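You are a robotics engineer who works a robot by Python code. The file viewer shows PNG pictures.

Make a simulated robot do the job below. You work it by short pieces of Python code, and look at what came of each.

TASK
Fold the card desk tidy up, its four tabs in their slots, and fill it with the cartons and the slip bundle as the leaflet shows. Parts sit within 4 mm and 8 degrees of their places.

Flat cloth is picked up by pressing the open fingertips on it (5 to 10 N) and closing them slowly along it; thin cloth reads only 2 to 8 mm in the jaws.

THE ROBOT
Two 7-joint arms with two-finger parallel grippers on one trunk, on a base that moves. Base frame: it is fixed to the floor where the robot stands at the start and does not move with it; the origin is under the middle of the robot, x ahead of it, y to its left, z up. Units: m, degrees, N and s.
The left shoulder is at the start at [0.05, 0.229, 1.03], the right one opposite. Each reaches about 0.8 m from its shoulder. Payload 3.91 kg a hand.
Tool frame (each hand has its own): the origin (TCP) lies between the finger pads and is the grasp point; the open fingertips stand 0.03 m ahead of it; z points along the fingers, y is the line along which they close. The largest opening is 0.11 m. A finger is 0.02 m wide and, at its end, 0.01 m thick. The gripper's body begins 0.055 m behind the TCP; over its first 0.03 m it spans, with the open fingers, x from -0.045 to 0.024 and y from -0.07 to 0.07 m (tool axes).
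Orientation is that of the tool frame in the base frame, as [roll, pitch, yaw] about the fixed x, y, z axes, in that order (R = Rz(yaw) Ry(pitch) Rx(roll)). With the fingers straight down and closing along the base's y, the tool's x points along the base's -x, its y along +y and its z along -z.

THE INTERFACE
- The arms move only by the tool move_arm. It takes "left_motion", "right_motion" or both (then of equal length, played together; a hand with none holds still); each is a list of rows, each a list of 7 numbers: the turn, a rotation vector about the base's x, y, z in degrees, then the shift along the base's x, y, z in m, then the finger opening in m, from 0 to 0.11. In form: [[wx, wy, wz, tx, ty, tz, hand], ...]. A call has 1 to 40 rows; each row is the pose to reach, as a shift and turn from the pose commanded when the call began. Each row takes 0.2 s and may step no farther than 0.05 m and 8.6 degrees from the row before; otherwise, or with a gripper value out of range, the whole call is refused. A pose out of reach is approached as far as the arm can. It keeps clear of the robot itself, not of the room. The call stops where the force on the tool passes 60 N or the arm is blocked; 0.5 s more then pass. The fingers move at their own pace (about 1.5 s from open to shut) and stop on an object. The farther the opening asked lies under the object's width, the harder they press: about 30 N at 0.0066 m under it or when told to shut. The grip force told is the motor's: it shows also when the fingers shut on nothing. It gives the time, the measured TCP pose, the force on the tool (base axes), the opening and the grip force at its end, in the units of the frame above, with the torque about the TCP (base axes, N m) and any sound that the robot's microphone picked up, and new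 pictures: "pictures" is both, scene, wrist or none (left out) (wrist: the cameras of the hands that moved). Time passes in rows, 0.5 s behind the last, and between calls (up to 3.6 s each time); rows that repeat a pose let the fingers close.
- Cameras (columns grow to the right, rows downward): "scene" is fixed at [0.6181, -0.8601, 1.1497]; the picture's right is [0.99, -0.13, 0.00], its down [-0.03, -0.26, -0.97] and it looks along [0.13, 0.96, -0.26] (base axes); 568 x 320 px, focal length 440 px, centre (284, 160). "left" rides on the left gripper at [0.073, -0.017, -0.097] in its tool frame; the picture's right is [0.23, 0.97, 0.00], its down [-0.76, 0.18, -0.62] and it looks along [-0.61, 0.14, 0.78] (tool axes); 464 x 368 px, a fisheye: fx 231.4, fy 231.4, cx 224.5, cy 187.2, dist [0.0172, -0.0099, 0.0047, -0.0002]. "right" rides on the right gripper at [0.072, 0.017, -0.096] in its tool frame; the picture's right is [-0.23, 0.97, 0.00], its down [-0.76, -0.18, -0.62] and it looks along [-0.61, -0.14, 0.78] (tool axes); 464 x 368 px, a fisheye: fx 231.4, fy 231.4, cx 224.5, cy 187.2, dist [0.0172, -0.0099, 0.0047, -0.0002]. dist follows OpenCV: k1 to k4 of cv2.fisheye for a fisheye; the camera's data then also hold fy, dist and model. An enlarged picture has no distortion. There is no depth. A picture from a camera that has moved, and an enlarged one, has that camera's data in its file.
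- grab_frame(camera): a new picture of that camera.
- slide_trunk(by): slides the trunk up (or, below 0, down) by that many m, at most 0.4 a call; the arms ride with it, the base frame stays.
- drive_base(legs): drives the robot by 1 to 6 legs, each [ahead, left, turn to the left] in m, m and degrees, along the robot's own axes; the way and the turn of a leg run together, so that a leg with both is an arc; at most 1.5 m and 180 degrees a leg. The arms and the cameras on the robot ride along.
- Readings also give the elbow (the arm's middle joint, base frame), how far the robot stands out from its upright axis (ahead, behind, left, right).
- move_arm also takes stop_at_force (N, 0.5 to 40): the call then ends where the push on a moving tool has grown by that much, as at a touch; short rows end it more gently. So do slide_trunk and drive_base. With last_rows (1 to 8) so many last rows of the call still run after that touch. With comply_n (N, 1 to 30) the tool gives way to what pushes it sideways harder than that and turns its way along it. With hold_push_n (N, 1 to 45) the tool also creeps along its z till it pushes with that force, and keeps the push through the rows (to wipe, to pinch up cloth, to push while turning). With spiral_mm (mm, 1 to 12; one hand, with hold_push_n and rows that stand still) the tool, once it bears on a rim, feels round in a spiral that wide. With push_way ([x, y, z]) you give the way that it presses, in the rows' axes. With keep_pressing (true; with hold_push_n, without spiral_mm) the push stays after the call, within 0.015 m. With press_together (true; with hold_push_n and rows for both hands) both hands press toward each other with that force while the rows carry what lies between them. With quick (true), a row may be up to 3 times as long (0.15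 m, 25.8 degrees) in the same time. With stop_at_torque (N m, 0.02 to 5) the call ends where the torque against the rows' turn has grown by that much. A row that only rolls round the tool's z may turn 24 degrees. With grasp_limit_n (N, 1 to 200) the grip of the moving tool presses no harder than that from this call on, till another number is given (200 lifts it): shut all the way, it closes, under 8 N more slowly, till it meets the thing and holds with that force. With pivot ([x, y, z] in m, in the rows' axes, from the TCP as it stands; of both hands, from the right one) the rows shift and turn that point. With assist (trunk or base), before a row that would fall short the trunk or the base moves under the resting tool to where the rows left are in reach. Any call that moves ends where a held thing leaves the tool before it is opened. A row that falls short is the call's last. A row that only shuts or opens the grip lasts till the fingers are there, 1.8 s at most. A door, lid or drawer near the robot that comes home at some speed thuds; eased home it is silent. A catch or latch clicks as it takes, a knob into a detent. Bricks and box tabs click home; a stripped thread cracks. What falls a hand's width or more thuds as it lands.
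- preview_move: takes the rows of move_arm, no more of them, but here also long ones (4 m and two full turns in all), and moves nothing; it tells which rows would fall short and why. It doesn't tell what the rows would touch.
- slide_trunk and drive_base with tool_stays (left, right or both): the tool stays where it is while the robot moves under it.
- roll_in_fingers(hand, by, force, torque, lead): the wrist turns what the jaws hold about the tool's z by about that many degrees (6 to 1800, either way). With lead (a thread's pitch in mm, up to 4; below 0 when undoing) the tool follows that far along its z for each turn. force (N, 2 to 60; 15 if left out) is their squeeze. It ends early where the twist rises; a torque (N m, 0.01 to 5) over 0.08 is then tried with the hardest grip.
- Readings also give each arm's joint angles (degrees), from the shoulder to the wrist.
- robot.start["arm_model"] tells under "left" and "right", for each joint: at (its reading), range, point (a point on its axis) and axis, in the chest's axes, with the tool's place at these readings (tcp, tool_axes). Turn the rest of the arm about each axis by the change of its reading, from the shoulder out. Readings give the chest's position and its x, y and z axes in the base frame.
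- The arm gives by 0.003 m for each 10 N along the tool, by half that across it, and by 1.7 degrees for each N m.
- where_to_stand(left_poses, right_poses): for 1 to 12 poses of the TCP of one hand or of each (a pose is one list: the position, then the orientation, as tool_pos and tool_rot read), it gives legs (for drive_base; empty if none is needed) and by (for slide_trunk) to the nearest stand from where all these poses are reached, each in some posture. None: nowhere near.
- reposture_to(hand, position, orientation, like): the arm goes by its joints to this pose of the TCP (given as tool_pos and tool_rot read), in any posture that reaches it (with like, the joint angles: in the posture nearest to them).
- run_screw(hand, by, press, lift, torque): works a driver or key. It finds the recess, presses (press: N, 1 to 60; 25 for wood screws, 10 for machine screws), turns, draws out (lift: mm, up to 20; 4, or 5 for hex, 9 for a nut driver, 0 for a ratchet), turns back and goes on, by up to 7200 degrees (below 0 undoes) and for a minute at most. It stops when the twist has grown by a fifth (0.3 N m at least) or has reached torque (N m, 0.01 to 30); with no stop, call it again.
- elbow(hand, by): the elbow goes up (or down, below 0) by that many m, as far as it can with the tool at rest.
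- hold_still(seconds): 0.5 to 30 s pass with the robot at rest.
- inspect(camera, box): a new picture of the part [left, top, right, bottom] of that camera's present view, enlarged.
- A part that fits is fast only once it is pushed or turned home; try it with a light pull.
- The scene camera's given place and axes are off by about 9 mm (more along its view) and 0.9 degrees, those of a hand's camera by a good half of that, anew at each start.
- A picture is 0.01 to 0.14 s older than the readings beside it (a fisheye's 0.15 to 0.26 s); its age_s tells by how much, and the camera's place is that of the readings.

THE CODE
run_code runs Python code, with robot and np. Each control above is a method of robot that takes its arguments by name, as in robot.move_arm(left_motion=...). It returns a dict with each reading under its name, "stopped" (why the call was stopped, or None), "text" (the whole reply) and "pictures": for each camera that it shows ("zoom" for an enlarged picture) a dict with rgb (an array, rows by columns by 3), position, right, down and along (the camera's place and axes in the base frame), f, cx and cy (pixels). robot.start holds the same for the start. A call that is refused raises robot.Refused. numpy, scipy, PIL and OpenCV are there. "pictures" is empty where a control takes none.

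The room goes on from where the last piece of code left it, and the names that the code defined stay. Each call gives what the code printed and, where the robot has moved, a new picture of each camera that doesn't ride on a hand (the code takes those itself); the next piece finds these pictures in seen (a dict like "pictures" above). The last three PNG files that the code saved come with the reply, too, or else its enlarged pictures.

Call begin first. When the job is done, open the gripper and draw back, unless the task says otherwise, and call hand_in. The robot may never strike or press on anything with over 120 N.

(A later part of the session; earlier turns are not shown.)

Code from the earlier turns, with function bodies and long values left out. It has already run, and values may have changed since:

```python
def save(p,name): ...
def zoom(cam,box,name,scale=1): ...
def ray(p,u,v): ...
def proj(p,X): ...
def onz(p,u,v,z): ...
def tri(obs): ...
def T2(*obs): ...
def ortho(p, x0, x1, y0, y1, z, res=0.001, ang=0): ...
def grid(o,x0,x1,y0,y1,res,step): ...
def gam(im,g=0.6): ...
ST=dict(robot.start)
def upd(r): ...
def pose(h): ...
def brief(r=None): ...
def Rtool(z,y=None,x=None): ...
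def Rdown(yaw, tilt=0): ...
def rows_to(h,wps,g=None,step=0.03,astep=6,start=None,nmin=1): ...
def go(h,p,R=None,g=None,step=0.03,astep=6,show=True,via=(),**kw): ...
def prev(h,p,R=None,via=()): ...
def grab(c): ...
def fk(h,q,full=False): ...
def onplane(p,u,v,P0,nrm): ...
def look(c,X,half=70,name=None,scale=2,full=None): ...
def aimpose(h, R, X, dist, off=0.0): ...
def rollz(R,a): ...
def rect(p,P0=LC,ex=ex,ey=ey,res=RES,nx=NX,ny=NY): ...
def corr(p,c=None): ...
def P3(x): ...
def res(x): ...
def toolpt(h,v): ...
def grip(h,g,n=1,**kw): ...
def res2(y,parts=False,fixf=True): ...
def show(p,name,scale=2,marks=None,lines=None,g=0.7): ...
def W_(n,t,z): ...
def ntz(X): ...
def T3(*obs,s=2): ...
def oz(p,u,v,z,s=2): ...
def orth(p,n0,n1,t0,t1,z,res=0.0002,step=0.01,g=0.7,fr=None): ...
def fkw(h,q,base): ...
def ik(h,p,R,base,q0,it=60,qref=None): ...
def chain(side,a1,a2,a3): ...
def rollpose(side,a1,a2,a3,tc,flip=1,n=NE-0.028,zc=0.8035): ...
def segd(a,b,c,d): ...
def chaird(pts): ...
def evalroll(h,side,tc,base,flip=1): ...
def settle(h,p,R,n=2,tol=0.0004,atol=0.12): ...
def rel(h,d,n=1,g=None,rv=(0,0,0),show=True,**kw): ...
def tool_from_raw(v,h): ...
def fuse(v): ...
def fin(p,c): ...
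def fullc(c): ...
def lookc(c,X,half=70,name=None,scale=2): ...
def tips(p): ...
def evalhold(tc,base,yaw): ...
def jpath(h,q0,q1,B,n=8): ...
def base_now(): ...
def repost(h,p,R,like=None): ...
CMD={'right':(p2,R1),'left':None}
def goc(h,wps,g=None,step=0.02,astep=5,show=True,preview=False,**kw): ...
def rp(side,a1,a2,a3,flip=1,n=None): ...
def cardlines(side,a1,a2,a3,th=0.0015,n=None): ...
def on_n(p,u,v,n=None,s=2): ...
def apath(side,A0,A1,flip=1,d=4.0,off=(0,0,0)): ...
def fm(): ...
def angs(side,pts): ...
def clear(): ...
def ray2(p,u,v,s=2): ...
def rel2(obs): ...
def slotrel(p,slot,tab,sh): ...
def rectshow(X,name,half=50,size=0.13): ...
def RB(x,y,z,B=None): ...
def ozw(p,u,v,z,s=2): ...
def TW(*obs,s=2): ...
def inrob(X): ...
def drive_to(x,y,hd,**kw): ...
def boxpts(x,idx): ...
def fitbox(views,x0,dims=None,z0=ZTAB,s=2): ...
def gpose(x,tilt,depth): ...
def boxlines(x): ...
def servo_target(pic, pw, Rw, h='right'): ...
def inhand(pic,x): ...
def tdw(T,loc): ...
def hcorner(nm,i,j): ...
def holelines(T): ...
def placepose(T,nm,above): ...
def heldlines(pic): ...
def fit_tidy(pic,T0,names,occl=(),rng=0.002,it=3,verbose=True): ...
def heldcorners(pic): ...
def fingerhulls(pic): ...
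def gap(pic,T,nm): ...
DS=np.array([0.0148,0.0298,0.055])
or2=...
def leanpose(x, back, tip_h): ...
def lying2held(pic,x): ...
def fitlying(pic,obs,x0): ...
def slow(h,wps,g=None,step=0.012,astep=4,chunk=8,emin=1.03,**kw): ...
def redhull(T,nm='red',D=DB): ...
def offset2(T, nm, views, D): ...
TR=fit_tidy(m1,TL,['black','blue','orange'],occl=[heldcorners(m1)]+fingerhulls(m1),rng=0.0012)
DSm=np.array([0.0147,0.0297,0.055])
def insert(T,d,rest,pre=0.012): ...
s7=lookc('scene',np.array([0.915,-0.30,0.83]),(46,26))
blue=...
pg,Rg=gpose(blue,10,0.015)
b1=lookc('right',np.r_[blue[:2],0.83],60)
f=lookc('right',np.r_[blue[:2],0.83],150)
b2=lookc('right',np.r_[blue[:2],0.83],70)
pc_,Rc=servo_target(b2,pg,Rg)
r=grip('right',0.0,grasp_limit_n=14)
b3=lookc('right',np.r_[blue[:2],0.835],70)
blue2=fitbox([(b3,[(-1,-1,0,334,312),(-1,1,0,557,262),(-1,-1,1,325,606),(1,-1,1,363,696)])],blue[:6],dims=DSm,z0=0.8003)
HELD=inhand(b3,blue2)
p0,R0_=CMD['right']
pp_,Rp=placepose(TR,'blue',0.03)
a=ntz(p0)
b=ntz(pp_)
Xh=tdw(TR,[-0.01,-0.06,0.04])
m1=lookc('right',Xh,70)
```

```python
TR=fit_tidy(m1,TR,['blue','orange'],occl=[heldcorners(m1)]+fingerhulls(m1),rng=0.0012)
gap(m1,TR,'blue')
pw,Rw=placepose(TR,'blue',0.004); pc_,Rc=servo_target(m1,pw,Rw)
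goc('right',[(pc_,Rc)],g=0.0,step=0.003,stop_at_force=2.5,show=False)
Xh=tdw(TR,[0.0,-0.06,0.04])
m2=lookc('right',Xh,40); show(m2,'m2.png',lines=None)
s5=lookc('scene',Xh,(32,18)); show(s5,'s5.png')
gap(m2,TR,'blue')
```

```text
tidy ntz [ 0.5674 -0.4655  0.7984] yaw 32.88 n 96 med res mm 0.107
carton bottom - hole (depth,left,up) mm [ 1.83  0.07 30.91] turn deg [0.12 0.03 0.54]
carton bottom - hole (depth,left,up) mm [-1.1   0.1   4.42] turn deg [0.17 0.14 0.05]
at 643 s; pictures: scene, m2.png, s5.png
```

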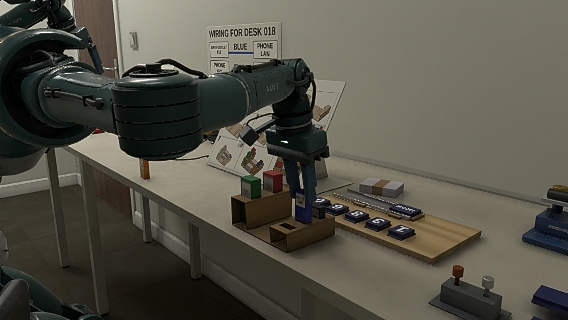

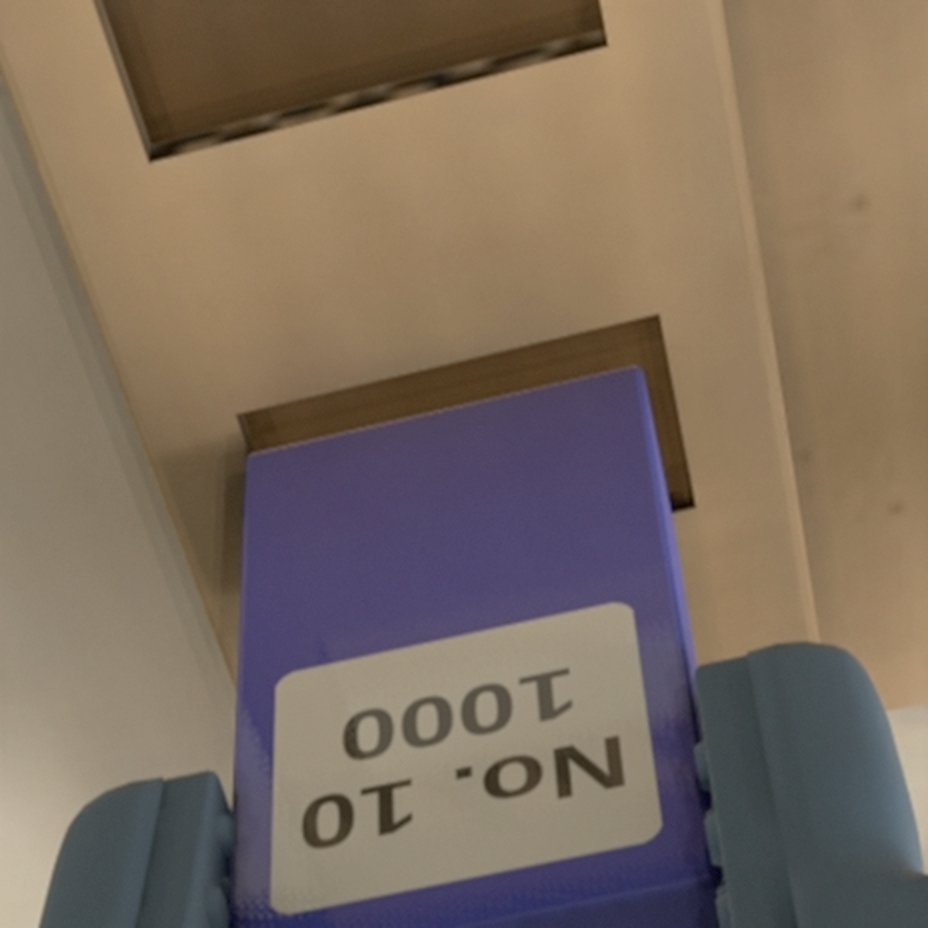

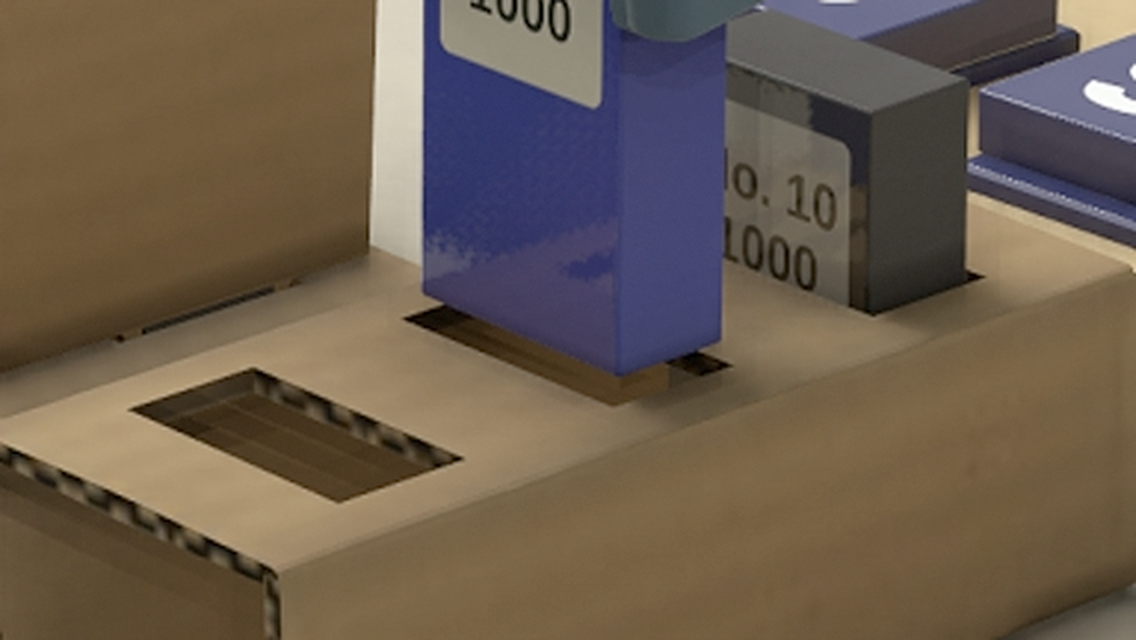

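```python
d=offset2(TR,'blue',[(m2,[(-1,-1,237,414),(-1,1,659,315),(1,1,695,506)],[(-1,-1,247,454),(-1,1,641,364)]),(s5,[(-1,1,402,319),(1,-1,733,365),(-1,-1,615,406)],[(-1,1,423,293),(-1,-1,617,377),(1,-1,721,342)])],DSm)
assert np.abs(d[:2]).max()<0.0015
r=insert(TR,d,0)
m3=lookc('right',Xh,40); show(m3,'m3.png')
s6=lookc('scene',Xh,(32,18)); show(s6,'s6.png')
```

```text
carton - hole (depth,left,up) mm [ 0.37 -0.71  3.03] yaw -0.33 rms 1.77
t 646.1 stopped None
  left [0.2132 0.5012 1.0997] [-179.7   24.6 -111.9] F [ 0.1  0.3 -0.6] M [-0.02  0.02  0.01] w 0.11 g 0.1 
     q [ 150.3   83.4 -109.1  127.6  -83.6  110.7 -109.6] elb [-0.0737  0.4705  1.126 ]
  right [ 0.758  -0.1323  0.8962] [-179.9   10.1 -147.1] F [-0.6 -0.6 -0.5] M [0.   0.04 0.02] w 0.0292 g 11.9 
     q [ 108.4   94.4 -107.3  115.2   84.7  -82.5   26.2] elb [ 0.5566 -0.3982  1.0757]
   ["right joints allow a turn about the tool's z of: [140.0, -190.0]"]
  err ntz mm [ 2.5 -1.1 -0.4] deg [0.21 0.06 0.24]
   R F ntz [ 0.05  0.05 -0.3 ] M ntz [-0.014 -0.003 -0.02 ] | L F [ 0.25 -0.17  0.07] M [ 0.02 -0.    0.03] w 0.0292 []
at 647 s; pictures: scene, m3.png, s6.png
```

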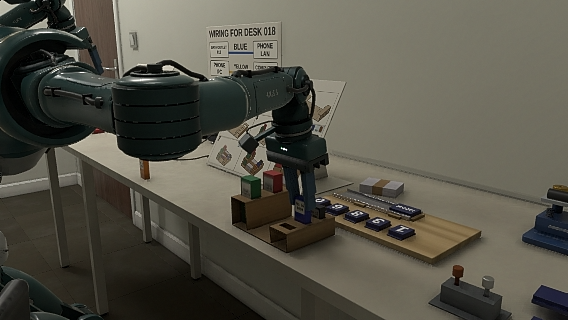

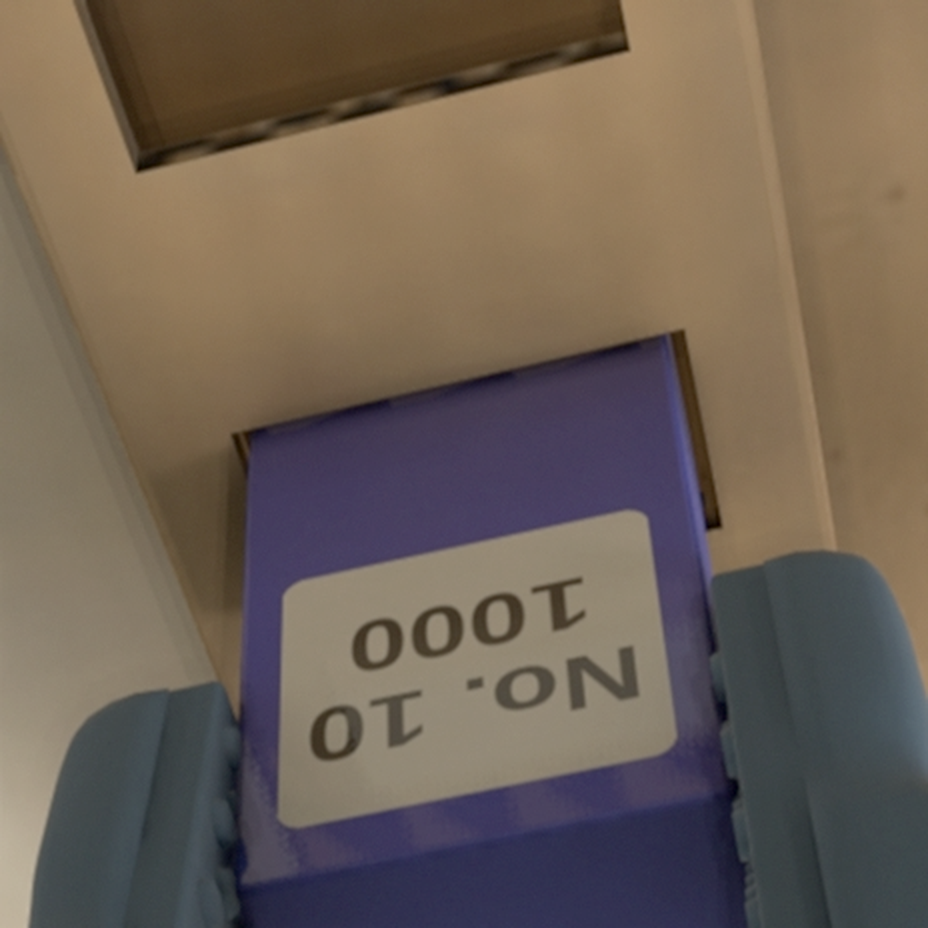

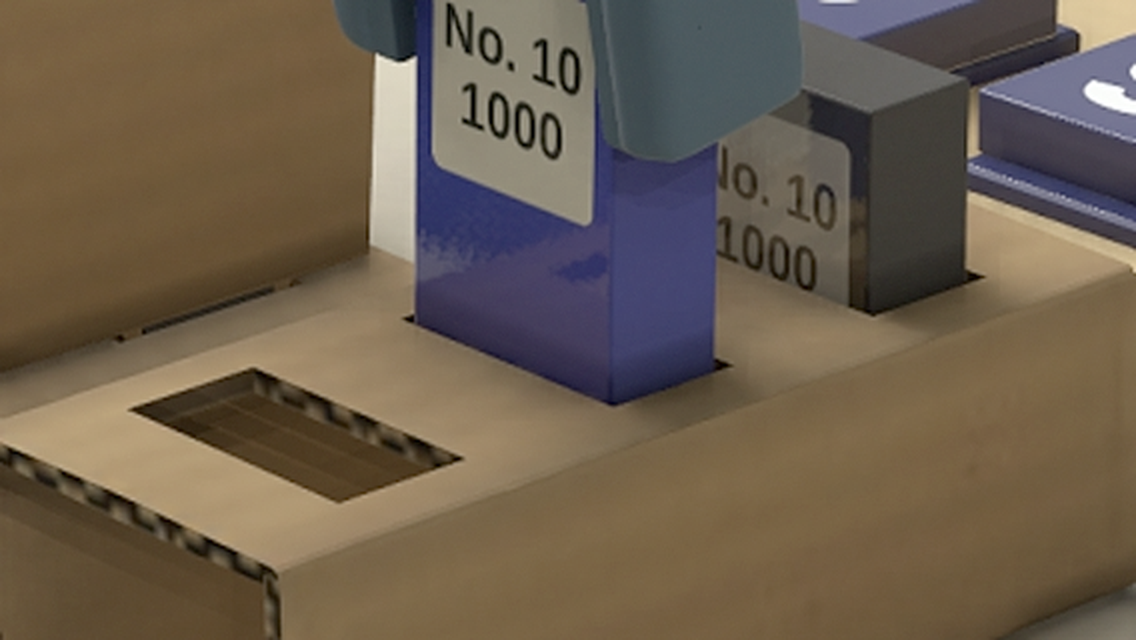

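```python
def finish(nm,first=0.019):
    p0,R0_=CMD['right']
    r=goc('right',[(p0+[0,0,-first],R0_)],g=0.0,step=0.002,stop_at_force=2.5,show=False); print(r['stopped'])
    if not r['stopped']:
        r=rel('right',[0,0,-0.010],n=12,stop_at_force=2.0,show=False); print(r['stopped'])
    CMD['right']=pose('right'); fm()
    m4=lookc('right',Xh,45); show(m4,'m4.png'); return gap(m4,TR,nm)
d=finish('blue')
if d[2]<-0.031:
    grip('right',0.046)
    p0,R0_=CMD['right']
    goc('right',[(p0+[0,0,0.035],R0_)],g=0.046,step=0.005,show=False)
    slow('right',[(p0+[0,0,0.15],R0_)],g=0.046,emin=1.0)
s6=lookc('scene',Xh,(46,26)); show(s6,'s6.png')
```

```text
None
stopped in row 9 (right hand): the force on the tool changed by as much as was asked; the commanded pose now lies on the row's line, as far along as the tool got
   R F ntz [0.08 0.16 0.02] M ntz [-0.005 -0.008 -0.01 ] | L F [-0.32  0.17 -0.14] M [-0.03  0.02 -0.02] w 0.0292 []
carton bottom - hole (depth,left,up) mm [ -0.43   0.65 -31.99] turn deg [0.09 0.07 0.04]
   ntz [ 0.56  -0.526  0.999] q [ 113.   91.  -93.  112.   93. -100.   26.] elb [ 0.27 -0.64  1.09] []
   ntz [ 0.561 -0.525  1.021] q [ 115.   89.  -91.  110.   94. -103.   26.] elb [ 0.27 -0.64  1.09] []
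at 657 s; pictures: scene, m4.png, s6.png
```

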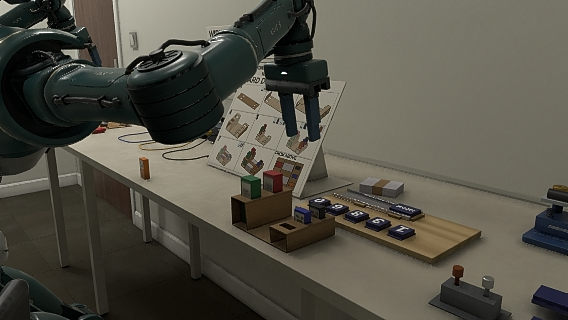

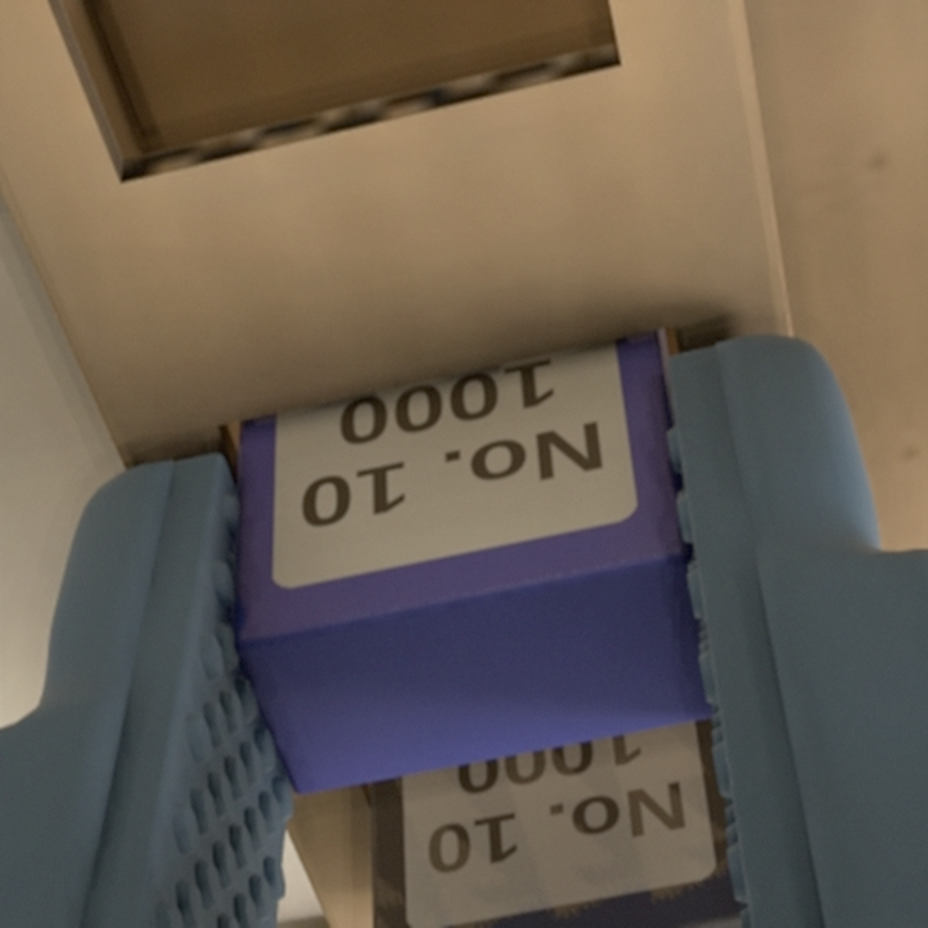

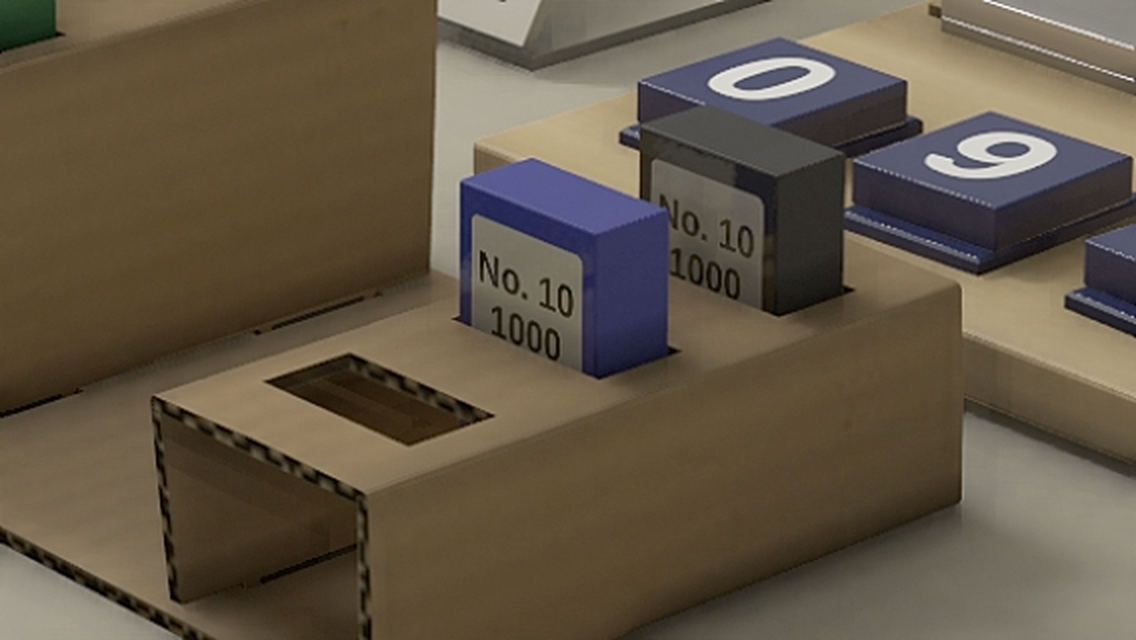

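```python
or3=or2.copy(); or3[3:6]=DSm; or3[6]=0.8003
pg,Rg=gpose(or3,10,0.015); b=ntz(pg); print(b)
print(goc('right',[(W_(0.57,-0.2,1.02),Rg),(np.r_[pg[:2],1.02],Rg),(pg,Rg)],preview=True,step=0.04))
slow('right',[(W_(0.57,-0.2,1.02),Rg),(np.r_[pg[:2],1.02],Rg)],g=0.05,step=0.014,emin=1.07)
slow('right',[(pg+[0,0,0.05],Rg)],g=0.05,emin=1.07)
print(ST['right_elbow'])
o1=lookc('right',np.r_[or3[:2],0.83],60)
show(o1,'o1.png',marks=tips(o1),lines=boxlines(or3))
```

```text
[0.5117 0.0497 0.8692]
every row is in reach
   ntz [ 0.565 -0.415  1.022] q [ 113.   78.  -90.  120.   97. -100.   49.] elb [ 0.33 -0.62  1.12] []
   ntz [ 0.566 -0.308  1.019] q [112.  60. -91. 122. 100. -96.  68.] elb [ 0.41 -0.57  1.15] []
   ntz [ 0.569 -0.2    1.019] q [111.  40. -91. 116. 100. -94.  83.] elb [ 0.47 -0.49  1.18] []
   ntz [ 0.544 -0.094  1.021] q [112.  20. -90. 108. 102. -92.  95.] elb [ 0.51 -0.39  1.19] []
   ntz [0.521 0.011 1.019] q [112.   0. -89.  94. 102. -92. 100.] elb [ 0.51 -0.29  1.2 ] []
   ntz [0.511 0.049 1.019] q [112.  -7. -89.  86. 102. -92. 100.] elb [ 0.5  -0.24  1.2 ] []
   ntz [0.509 0.05  0.932] q [104.  -8. -97.  91.  94. -84. 104.] elb [ 0.52 -0.24  1.16] []
   ntz [0.511 0.05  0.918] q [103.  -8. -98.  91.  93. -83. 105.] elb [ 0.52 -0.24  1.15] []
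[0.5647, 0.082, 1.1531]
at 671 s; pictures: scene, o1.png
```

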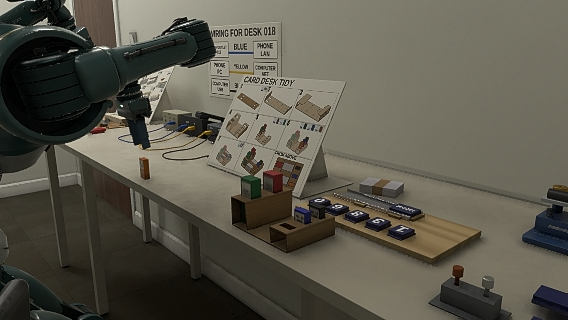

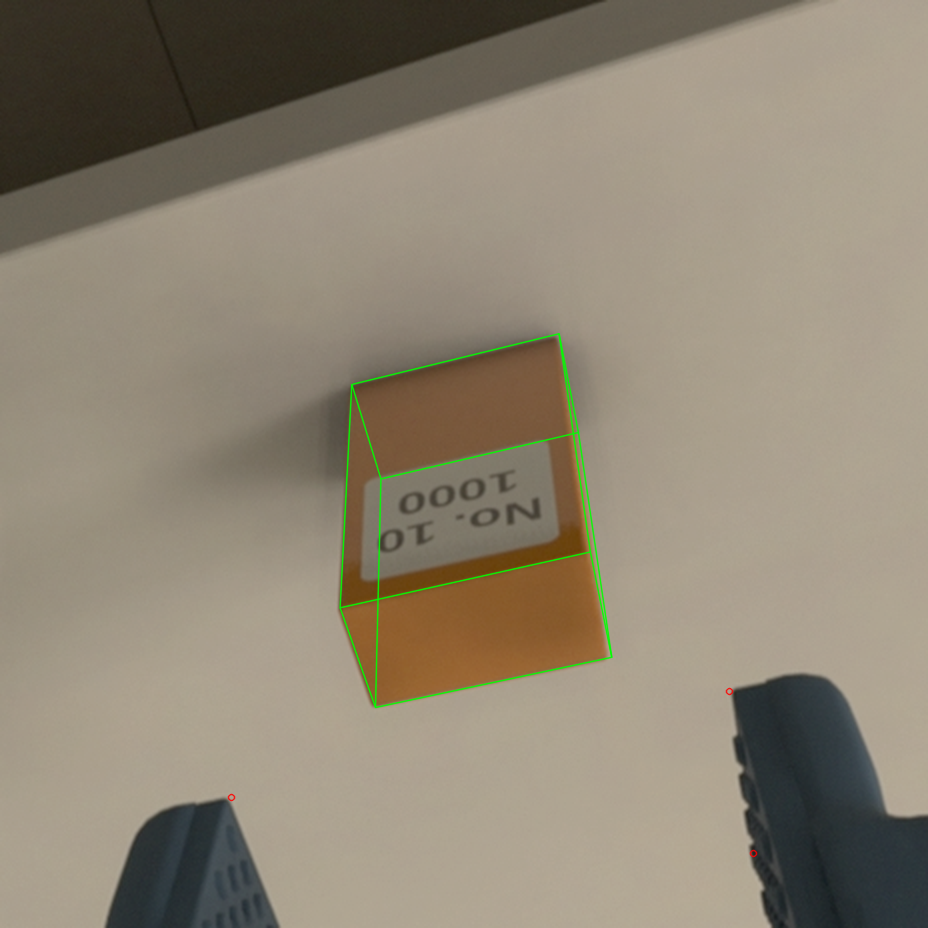

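```python
pc_,Rc=servo_target(o1,pg,Rg)
goc('right',[(pc_+[0,0,0.02],Rc)],g=0.05,step=0.008,show=False)
o2=lookc('right',np.r_[or3[:2],0.83],70)
pc_,Rc=servo_target(o2,pg,Rg)
r=goc('right',[(pc_,Rc)],g=0.05,step=0.004,stop_at_force=3,show=False); print(r['stopped'])
r=grip('right',0.0,grasp_limit_n=14); brief(r)
o3=lookc('right',np.r_[or3[:2],0.835],70)
show(o3,'o3.png',marks=tips(o3),lines=boxlines(or3)); show(o3,'o3r.png',g=0.6)
print(ntz(o3['tool'][0]-pg)*1000)
```

```text
None
t 675.5 stopped None
  left [0.2131 0.5012 1.0997] [-179.7   24.6 -111.9] F [ 0.3  0.7 -0.1] M [ 0.    0.05 -0.04] w 0.11 g 0.1 
     q [ 150.1   83.8 -109.3  128.1  -83.9  110.4 -109.6] elb [-0.0774  0.4711  1.1276]
  right [0.4028 0.3215 0.8691] [ 180.     9.8 -148.7] F [0.9 0.3 0.4] M [-0.02 -0.01 -0.01] w 0.0292 g 14.6 
     q [  99.    -8.3 -103.1   91.    89.4  -78.2  106.2] elb [0.5675 0.0872 1.1296]
   ["right joints allow a turn about the tool's z of: [60.0, -270.0]"]
[ 0.7336 -0.544   0.2386]
at 676 s; pictures: scene, o3.png, o3r.png
```

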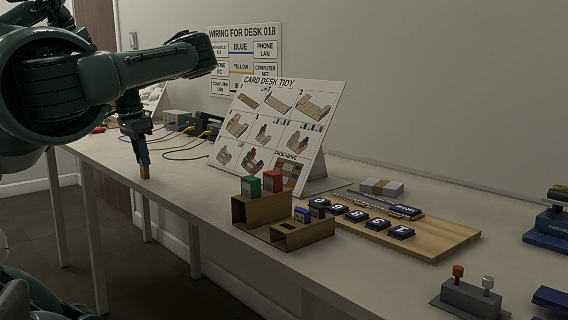

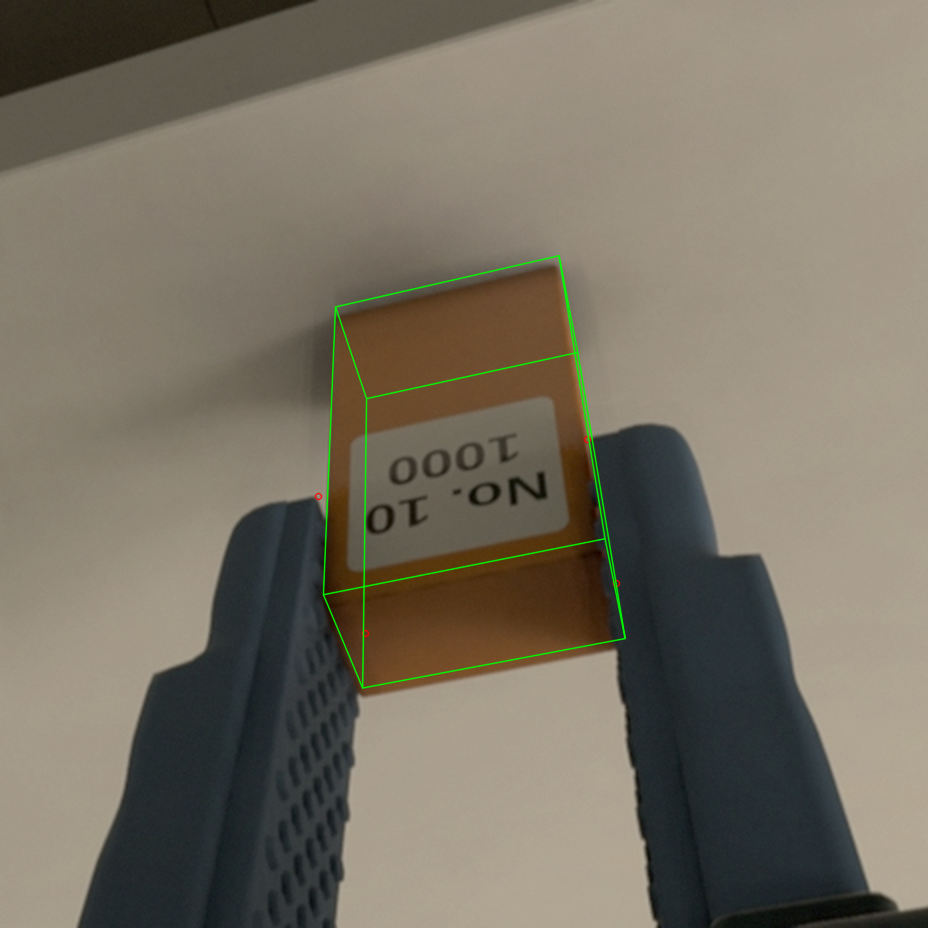

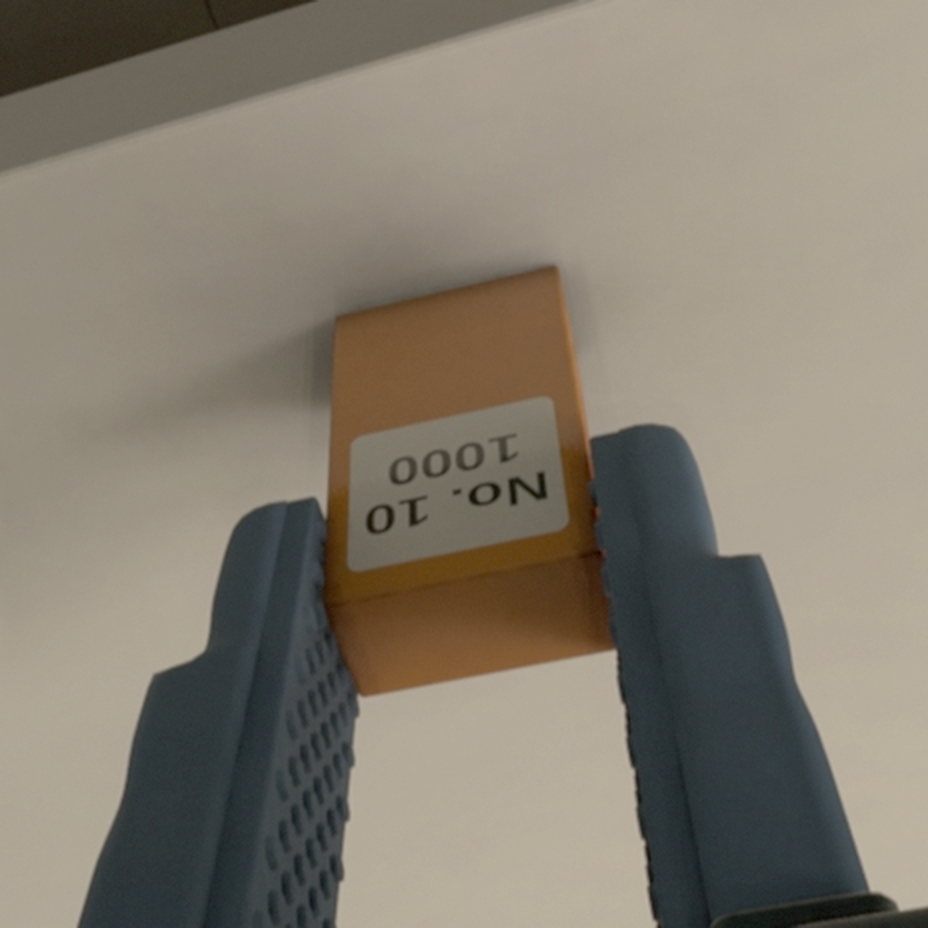

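```python
or4=fitbox([(o3,[(-1,-1,0,335,316),(-1,1,0,557,265),(-1,-1,1,325,606),(1,-1,1,363,697)])],or3[:6],dims=DSm,z0=0.8003)
HELD=inhand(o3,or4); print(HELD[0],HELD[1].as_euler('xyz',degrees=True))
p0,R0_=CMD['right']
goc('right',[(p0+[0,0,0.02],R0_)],g=0.0,step=0.005,show=False)
TR[2]=33.1; TR[3]=0.7998
pp_,Rp=placepose(TR,'orange',0.03); print(ntz(pp_))
a=ntz(p0); b=ntz(pp_)
slow('right',[(W_(a[0]+0.01,a[1],1.04),R0_)],g=0.0,emin=1.08)
slow('right',[(W_(0.57,-0.2,1.04),Rp),(W_(0.55,b[1],1.04),Rp)],g=0.0,step=0.014,emin=1.1)
slow('right',[(W_(b[0],b[1],1.0),Rp),(pp_+[0,0,0.01],Rp)],g=0.0,emin=1.09)
goc('right',[(pp_,Rp)],g=0.0,step=0.003)
Xh=tdw(TR,[-0.037,-0.06,0.04])
m1=lookc('right',Xh,60); show(m1,'m1.png',marks=tips(m1),lines=heldlines(m1)+holelines(TR))
```

```text
ntz [0.5167 0.0492 0.8004] yaw 31.24 dims [14.6543 29.6167 55.0937] offs [0.  0.  0.1] rms 0.43
[0.0075 0.0002 0.0688] [-179.9872   -9.7547 -179.9924]
[ 0.526  -0.5256  0.9355]
   ntz [0.519 0.049 0.984] q [109.  -6. -92.  88.  99. -88. 101.] elb [ 0.51 -0.25  1.18] []
   ntz [0.522 0.048 1.04 ] q [113.  -6. -88.  84. 103. -93.  97.] elb [ 0.5  -0.25  1.21] []
   ntz [ 0.542 -0.056  1.04 ] q [113.  13. -88. 102. 104. -93.  95.] elb [ 0.51 -0.36  1.2 ] []
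   ntz [ 0.561 -0.161  1.04 ] q [112.  32. -88. 112. 103. -95.  85.] elb [ 0.49 -0.46  1.19] []
   ntz [ 0.567 -0.268  1.04 ] q [112.  52. -88. 119. 103. -98.  73.] elb [ 0.44 -0.54  1.17] []
   ntz [ 0.559 -0.377  1.039] q [ 114.   71.  -88.  121.  102. -102.   56.] elb [ 0.36 -0.6   1.13] []
   ntz [ 0.552 -0.485  1.04 ] q [ 113.   86.  -85.  115.   98. -106.   35.] elb [ 0.29 -0.63  1.1 ] []
   ntz [ 0.549 -0.527  1.038] q [ 112.   90.  -84.  111.   96. -107.   27.] elb [ 0.27 -0.63  1.09] []
   elbow raised to [0.5394, -0.4018, 1.1547]
   ntz [ 0.525 -0.527  0.955] q [ 34. 110. -34. 121. 101. -74.  24.] elb [ 0.21 -0.63  1.17] []
   ntz [ 0.525 -0.526  0.945] q [ 33. 110. -36. 121. 100. -72.  24.] elb [ 0.22 -0.63  1.17] []
t 698.3 stopped None
  left [0.2132 0.5012 1.0997] [-179.7   24.6 -111.9] F [ 0.5 -0.4 -0.6] M [0.01 0.01 0.04] w 0.11 g 0.1 
     q [ 148.4   84.1 -107.8  128.3  -84.2  110.5 -109.5] elb [-0.0755  0.4716  1.1283]
  right [ 0.7274 -0.1518  0.935 ] [-179.9    9.5 -147. ] F [ 0.9 -0.3 -0.4] M [-0.04 -0.01 -0.01] w 0.0292 g 14.0 
     q [ 32.9 109.5 -37.1 121.4  98.5 -70.7  24.9] elb [ 0.5236 -0.4055  1.1757]
   ["right joints allow a turn about the tool's z of: [150.0, -190.0]"]
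  err ntz mm [-0.5  0.3 -0.5] deg [-0.08  0.25 -0.12]
at 698 s; pictures: scene, m1.png
```

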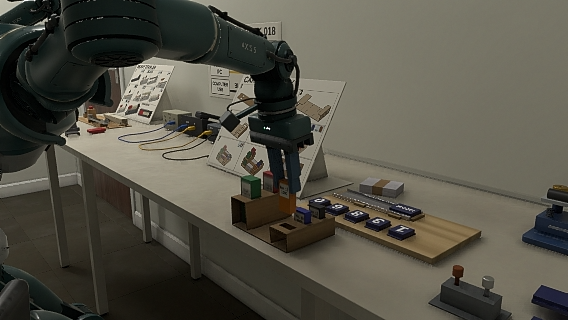

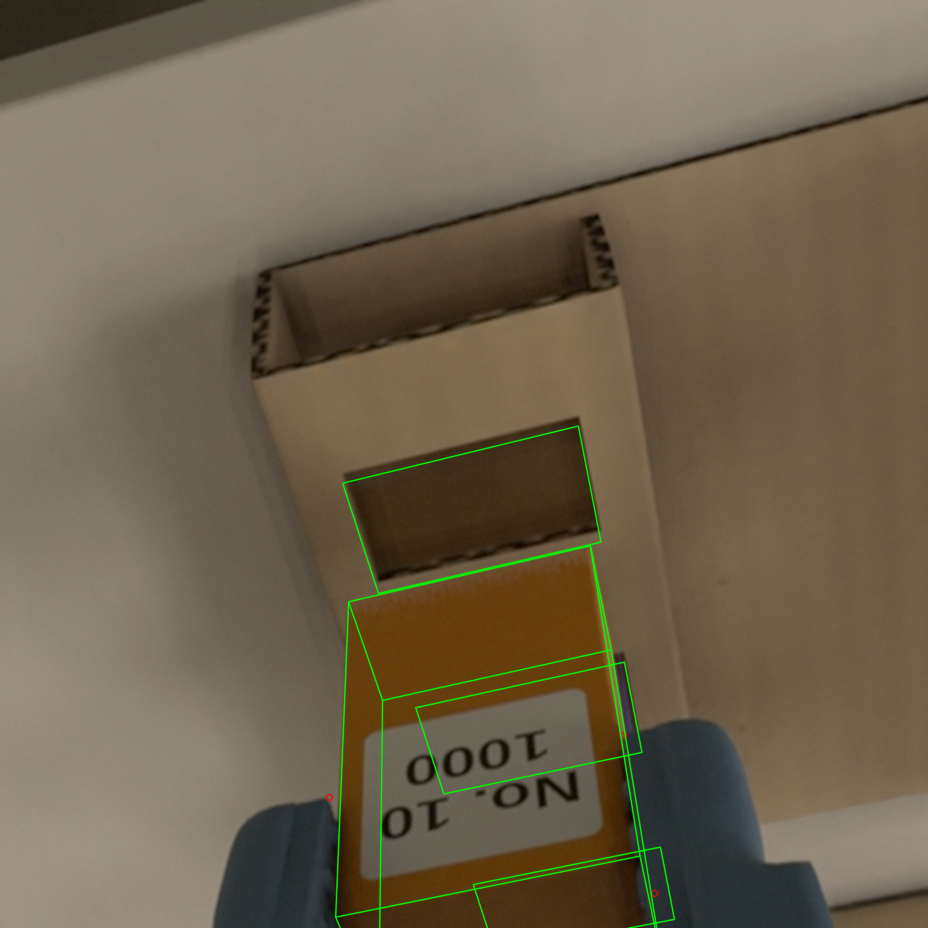

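```python
TR2=fit_tidy(m1,TR,['orange'],occl=[heldcorners(m1)]+fingerhulls(m1),rng=0.0025)
assert np.linalg.norm(TR2[:2]-TR[:2])<0.003 and abs(TR2[2]-33.1)<1.0
TR=TR2
gap(m1,TR,'orange')
pw,Rw=placepose(TR,'orange',0.004); pc_,Rc=servo_target(m1,pw,Rw)
goc('right',[(pc_,Rc)],g=0.0,step=0.003,stop_at_force=2.5,show=False)
m2=lookc('right',Xh,40); show(m2,'m2.png',lines=None)
s5=lookc('scene',Xh,(32,18)); show(s5,'s5.png')
gap(m2,TR,'orange')
```

```text
tidy ntz [ 0.5671 -0.4654  0.7982] yaw 32.95 n 36 med res mm 0.018
carton bottom - hole (depth,left,up) mm [-0.42  0.05 30.56] turn deg [-0.09  0.23  0.15]
carton bottom - hole (depth,left,up) mm [ 0.09 -0.43  4.89] turn deg [-0.08  0.13  0.1 ]
at 700 s; pictures: scene, m2.png, s5.png
```

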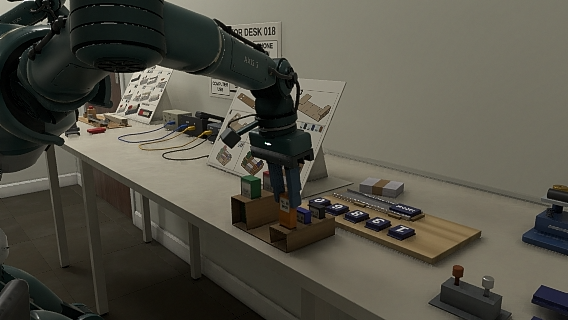

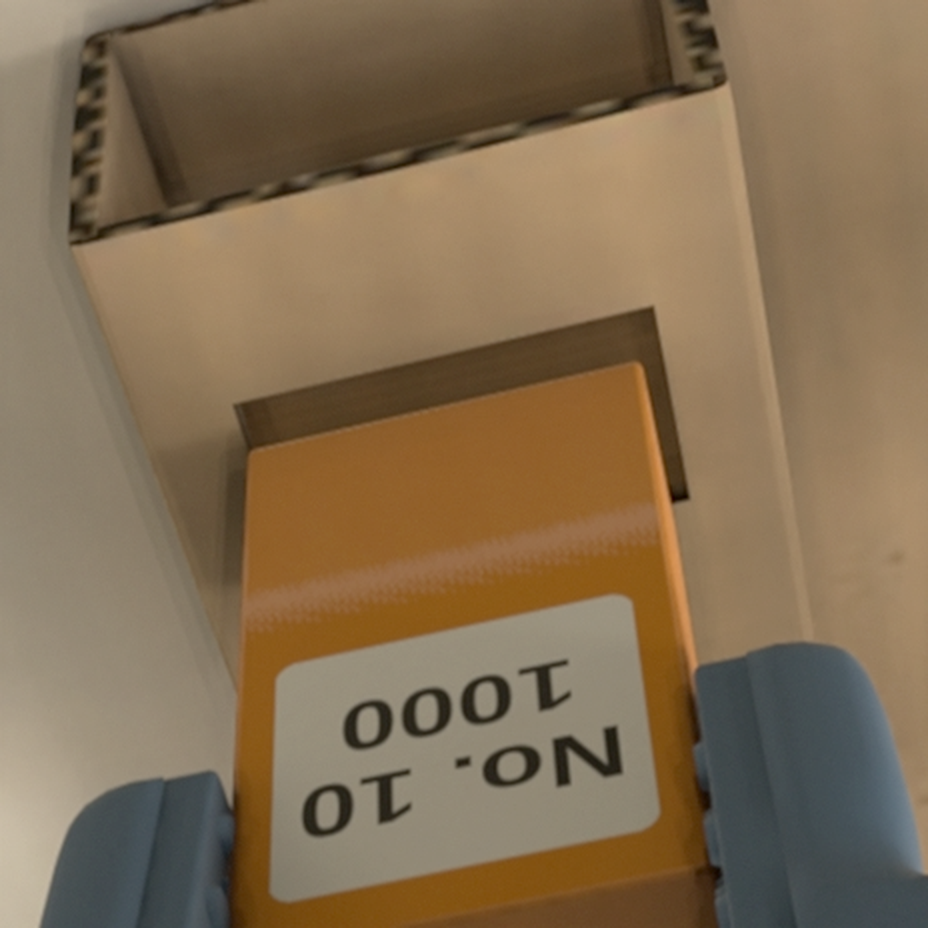

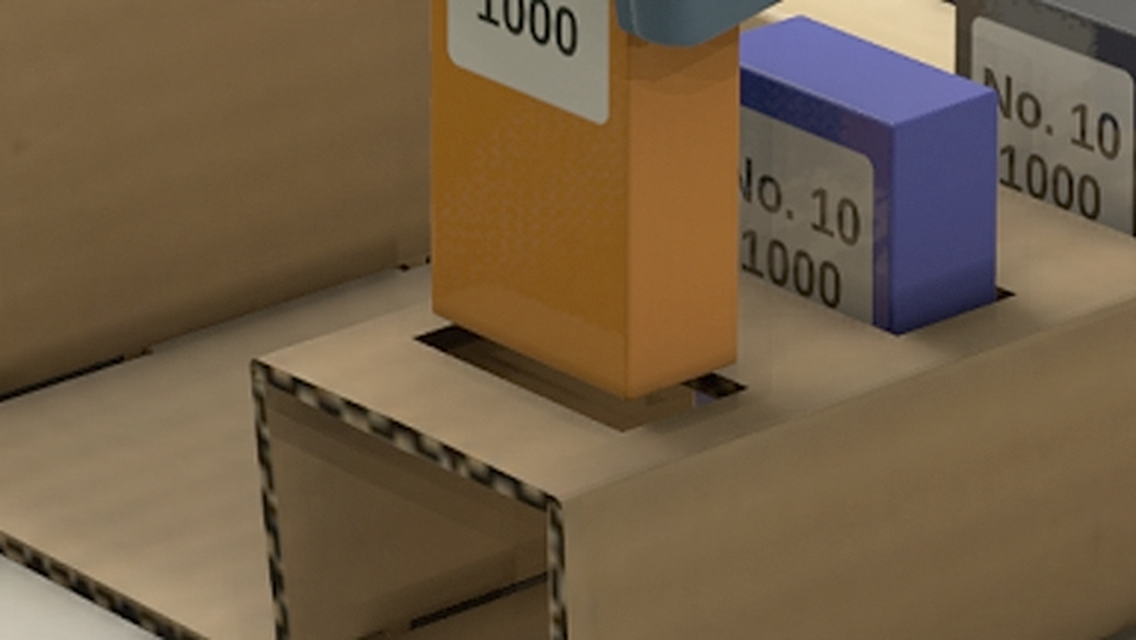

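```python
d=offset2(TR,'orange',[(m2,[(-1,-1,233,404),(-1,1,654,306),(1,1,690,497)],[(-1,-1,249,450),(-1,1,641,361)]),(s5,[(-1,1,413,338),(1,-1,749,387),(-1,-1,624,430)],[(-1,1,434,313),(-1,-1,627,400),(1,-1,736,363)])],DSm)
assert np.abs(d[:2]).max()<0.0015
r=insert(TR,d,0)
m3=lookc('right',Xh,40); show(m3,'m3.png')
s6=lookc('scene',Xh,(32,18)); show(s6,'s6.png')
```

```text
carton - hole (depth,left,up) mm [ 0.92 -0.37  2.86] yaw -0.28 rms 2.38
t 703.8 stopped None
  left [0.2132 0.5012 1.0997] [-179.7   24.6 -111.9] F [ 0.   0.1 -0.1] M [ 0.   -0.01  0.01] w 0.11 g 0.1 
     q [ 148.4   84.1 -107.8  128.3  -84.2  110.5 -109.5] elb [-0.0755  0.4716  1.1283]
  right [ 0.7264 -0.1523  0.8964] [-179.9    9.6 -147. ] F [ 0.2 -1.3  0.6] M [ 0.02 -0.03  0.02] w 0.0292 g 14.2 
     q [ 30.5 107.9 -41.8 121.8  93.6 -65.   26.4] elb [ 0.5304 -0.403   1.1649]
   ["right joints allow a turn about the tool's z of: [140.0, -200.0]"]
  err ntz mm [-0.8  0.2 -0.6] deg [-0.17  0.39  0.03]
   R F ntz [ 0.12 -0.21 -0.19] M ntz [-0.025  0.016  0.01 ] | L F [-0.14 -0.14 -0.27] M [-0.    0.01 -0.01] w 0.0292 []
at 704 s; pictures: scene, m3.png, s6.png
```

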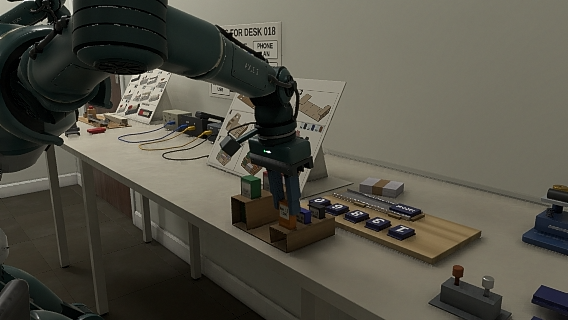

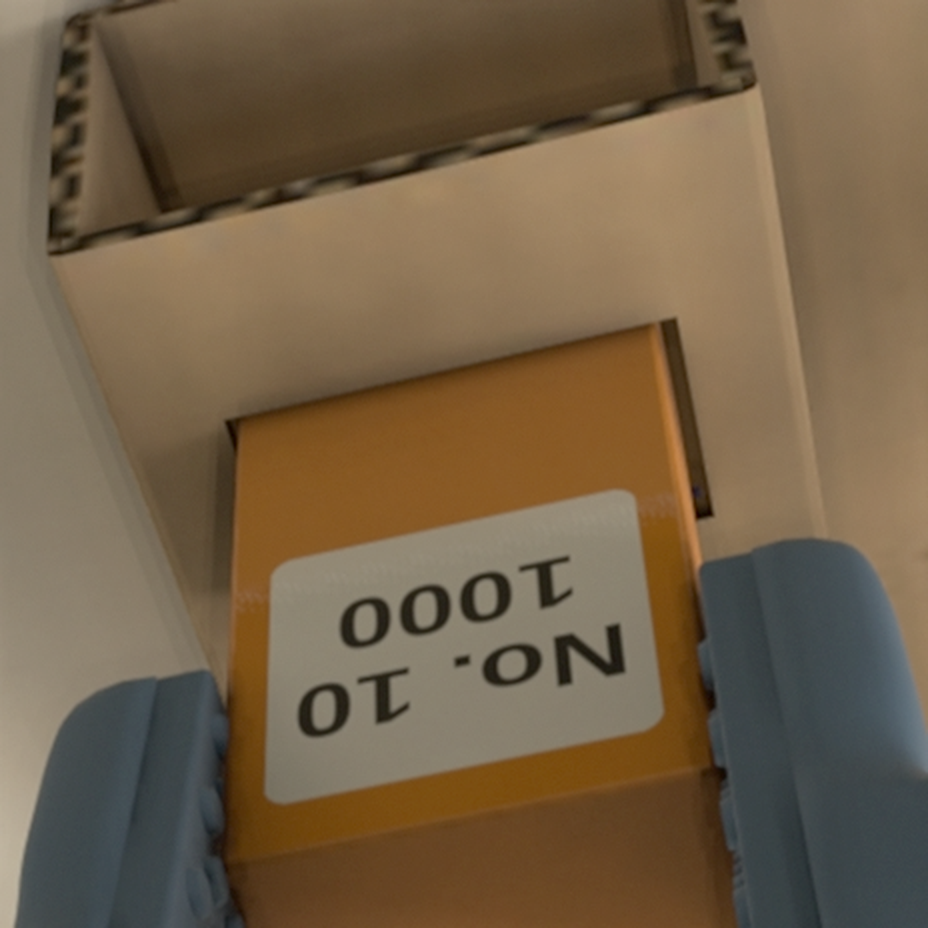

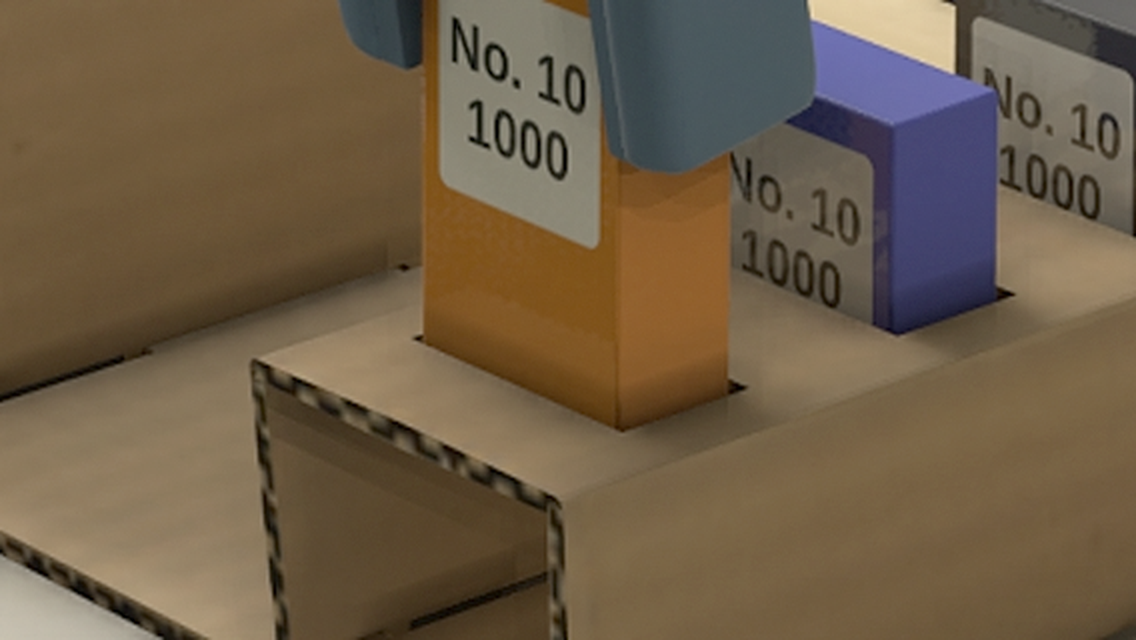

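```python
d=finish('orange',0.018)
if d[2]<-0.030:
    grip('right',0.046)
    p0,R0_=CMD['right']
    goc('right',[(p0+[0,0,0.035],R0_)],g=0.046,step=0.005,show=False)
    slow('right',[(p0+[0,0,0.15],R0_)],g=0.046,emin=1.0)
s6=lookc('scene',tdw(TR,[0,0,0.04]),(72,41)); show(s6,'s6.png')
s8=lookc('scene',np.array([1.008,0.12,0.82]),(46,26)); show(s8,'s8.png')
```

```text
None
stopped in row 9 (right hand): the force on the tool changed by as much as was asked; the commanded pose now lies on the row's line, as far along as the tool got
   R F ntz [0.36 0.   0.17] M ntz [ 0.008 -0.005  0.03 ] | L F [-0.13 -0.19 -0.21] M [ 0.   -0.01  0.02] w 0.0292 []
carton bottom - hole (depth,left,up) mm [ -2.09   1.27 -31.61] turn deg [-0.09  0.2   0.13]
   ntz [ 0.524 -0.524  1.001] q [ 35. 111. -27. 119. 105. -81.  24.] elb [ 0.21 -0.62  1.18] []
   ntz [ 0.524 -0.525  1.024] q [ 34. 111. -22. 117. 107. -85.  23.] elb [ 0.21 -0.62  1.18] []
at 715 s; pictures: scene, m4.png, s6.png, s8.png
```

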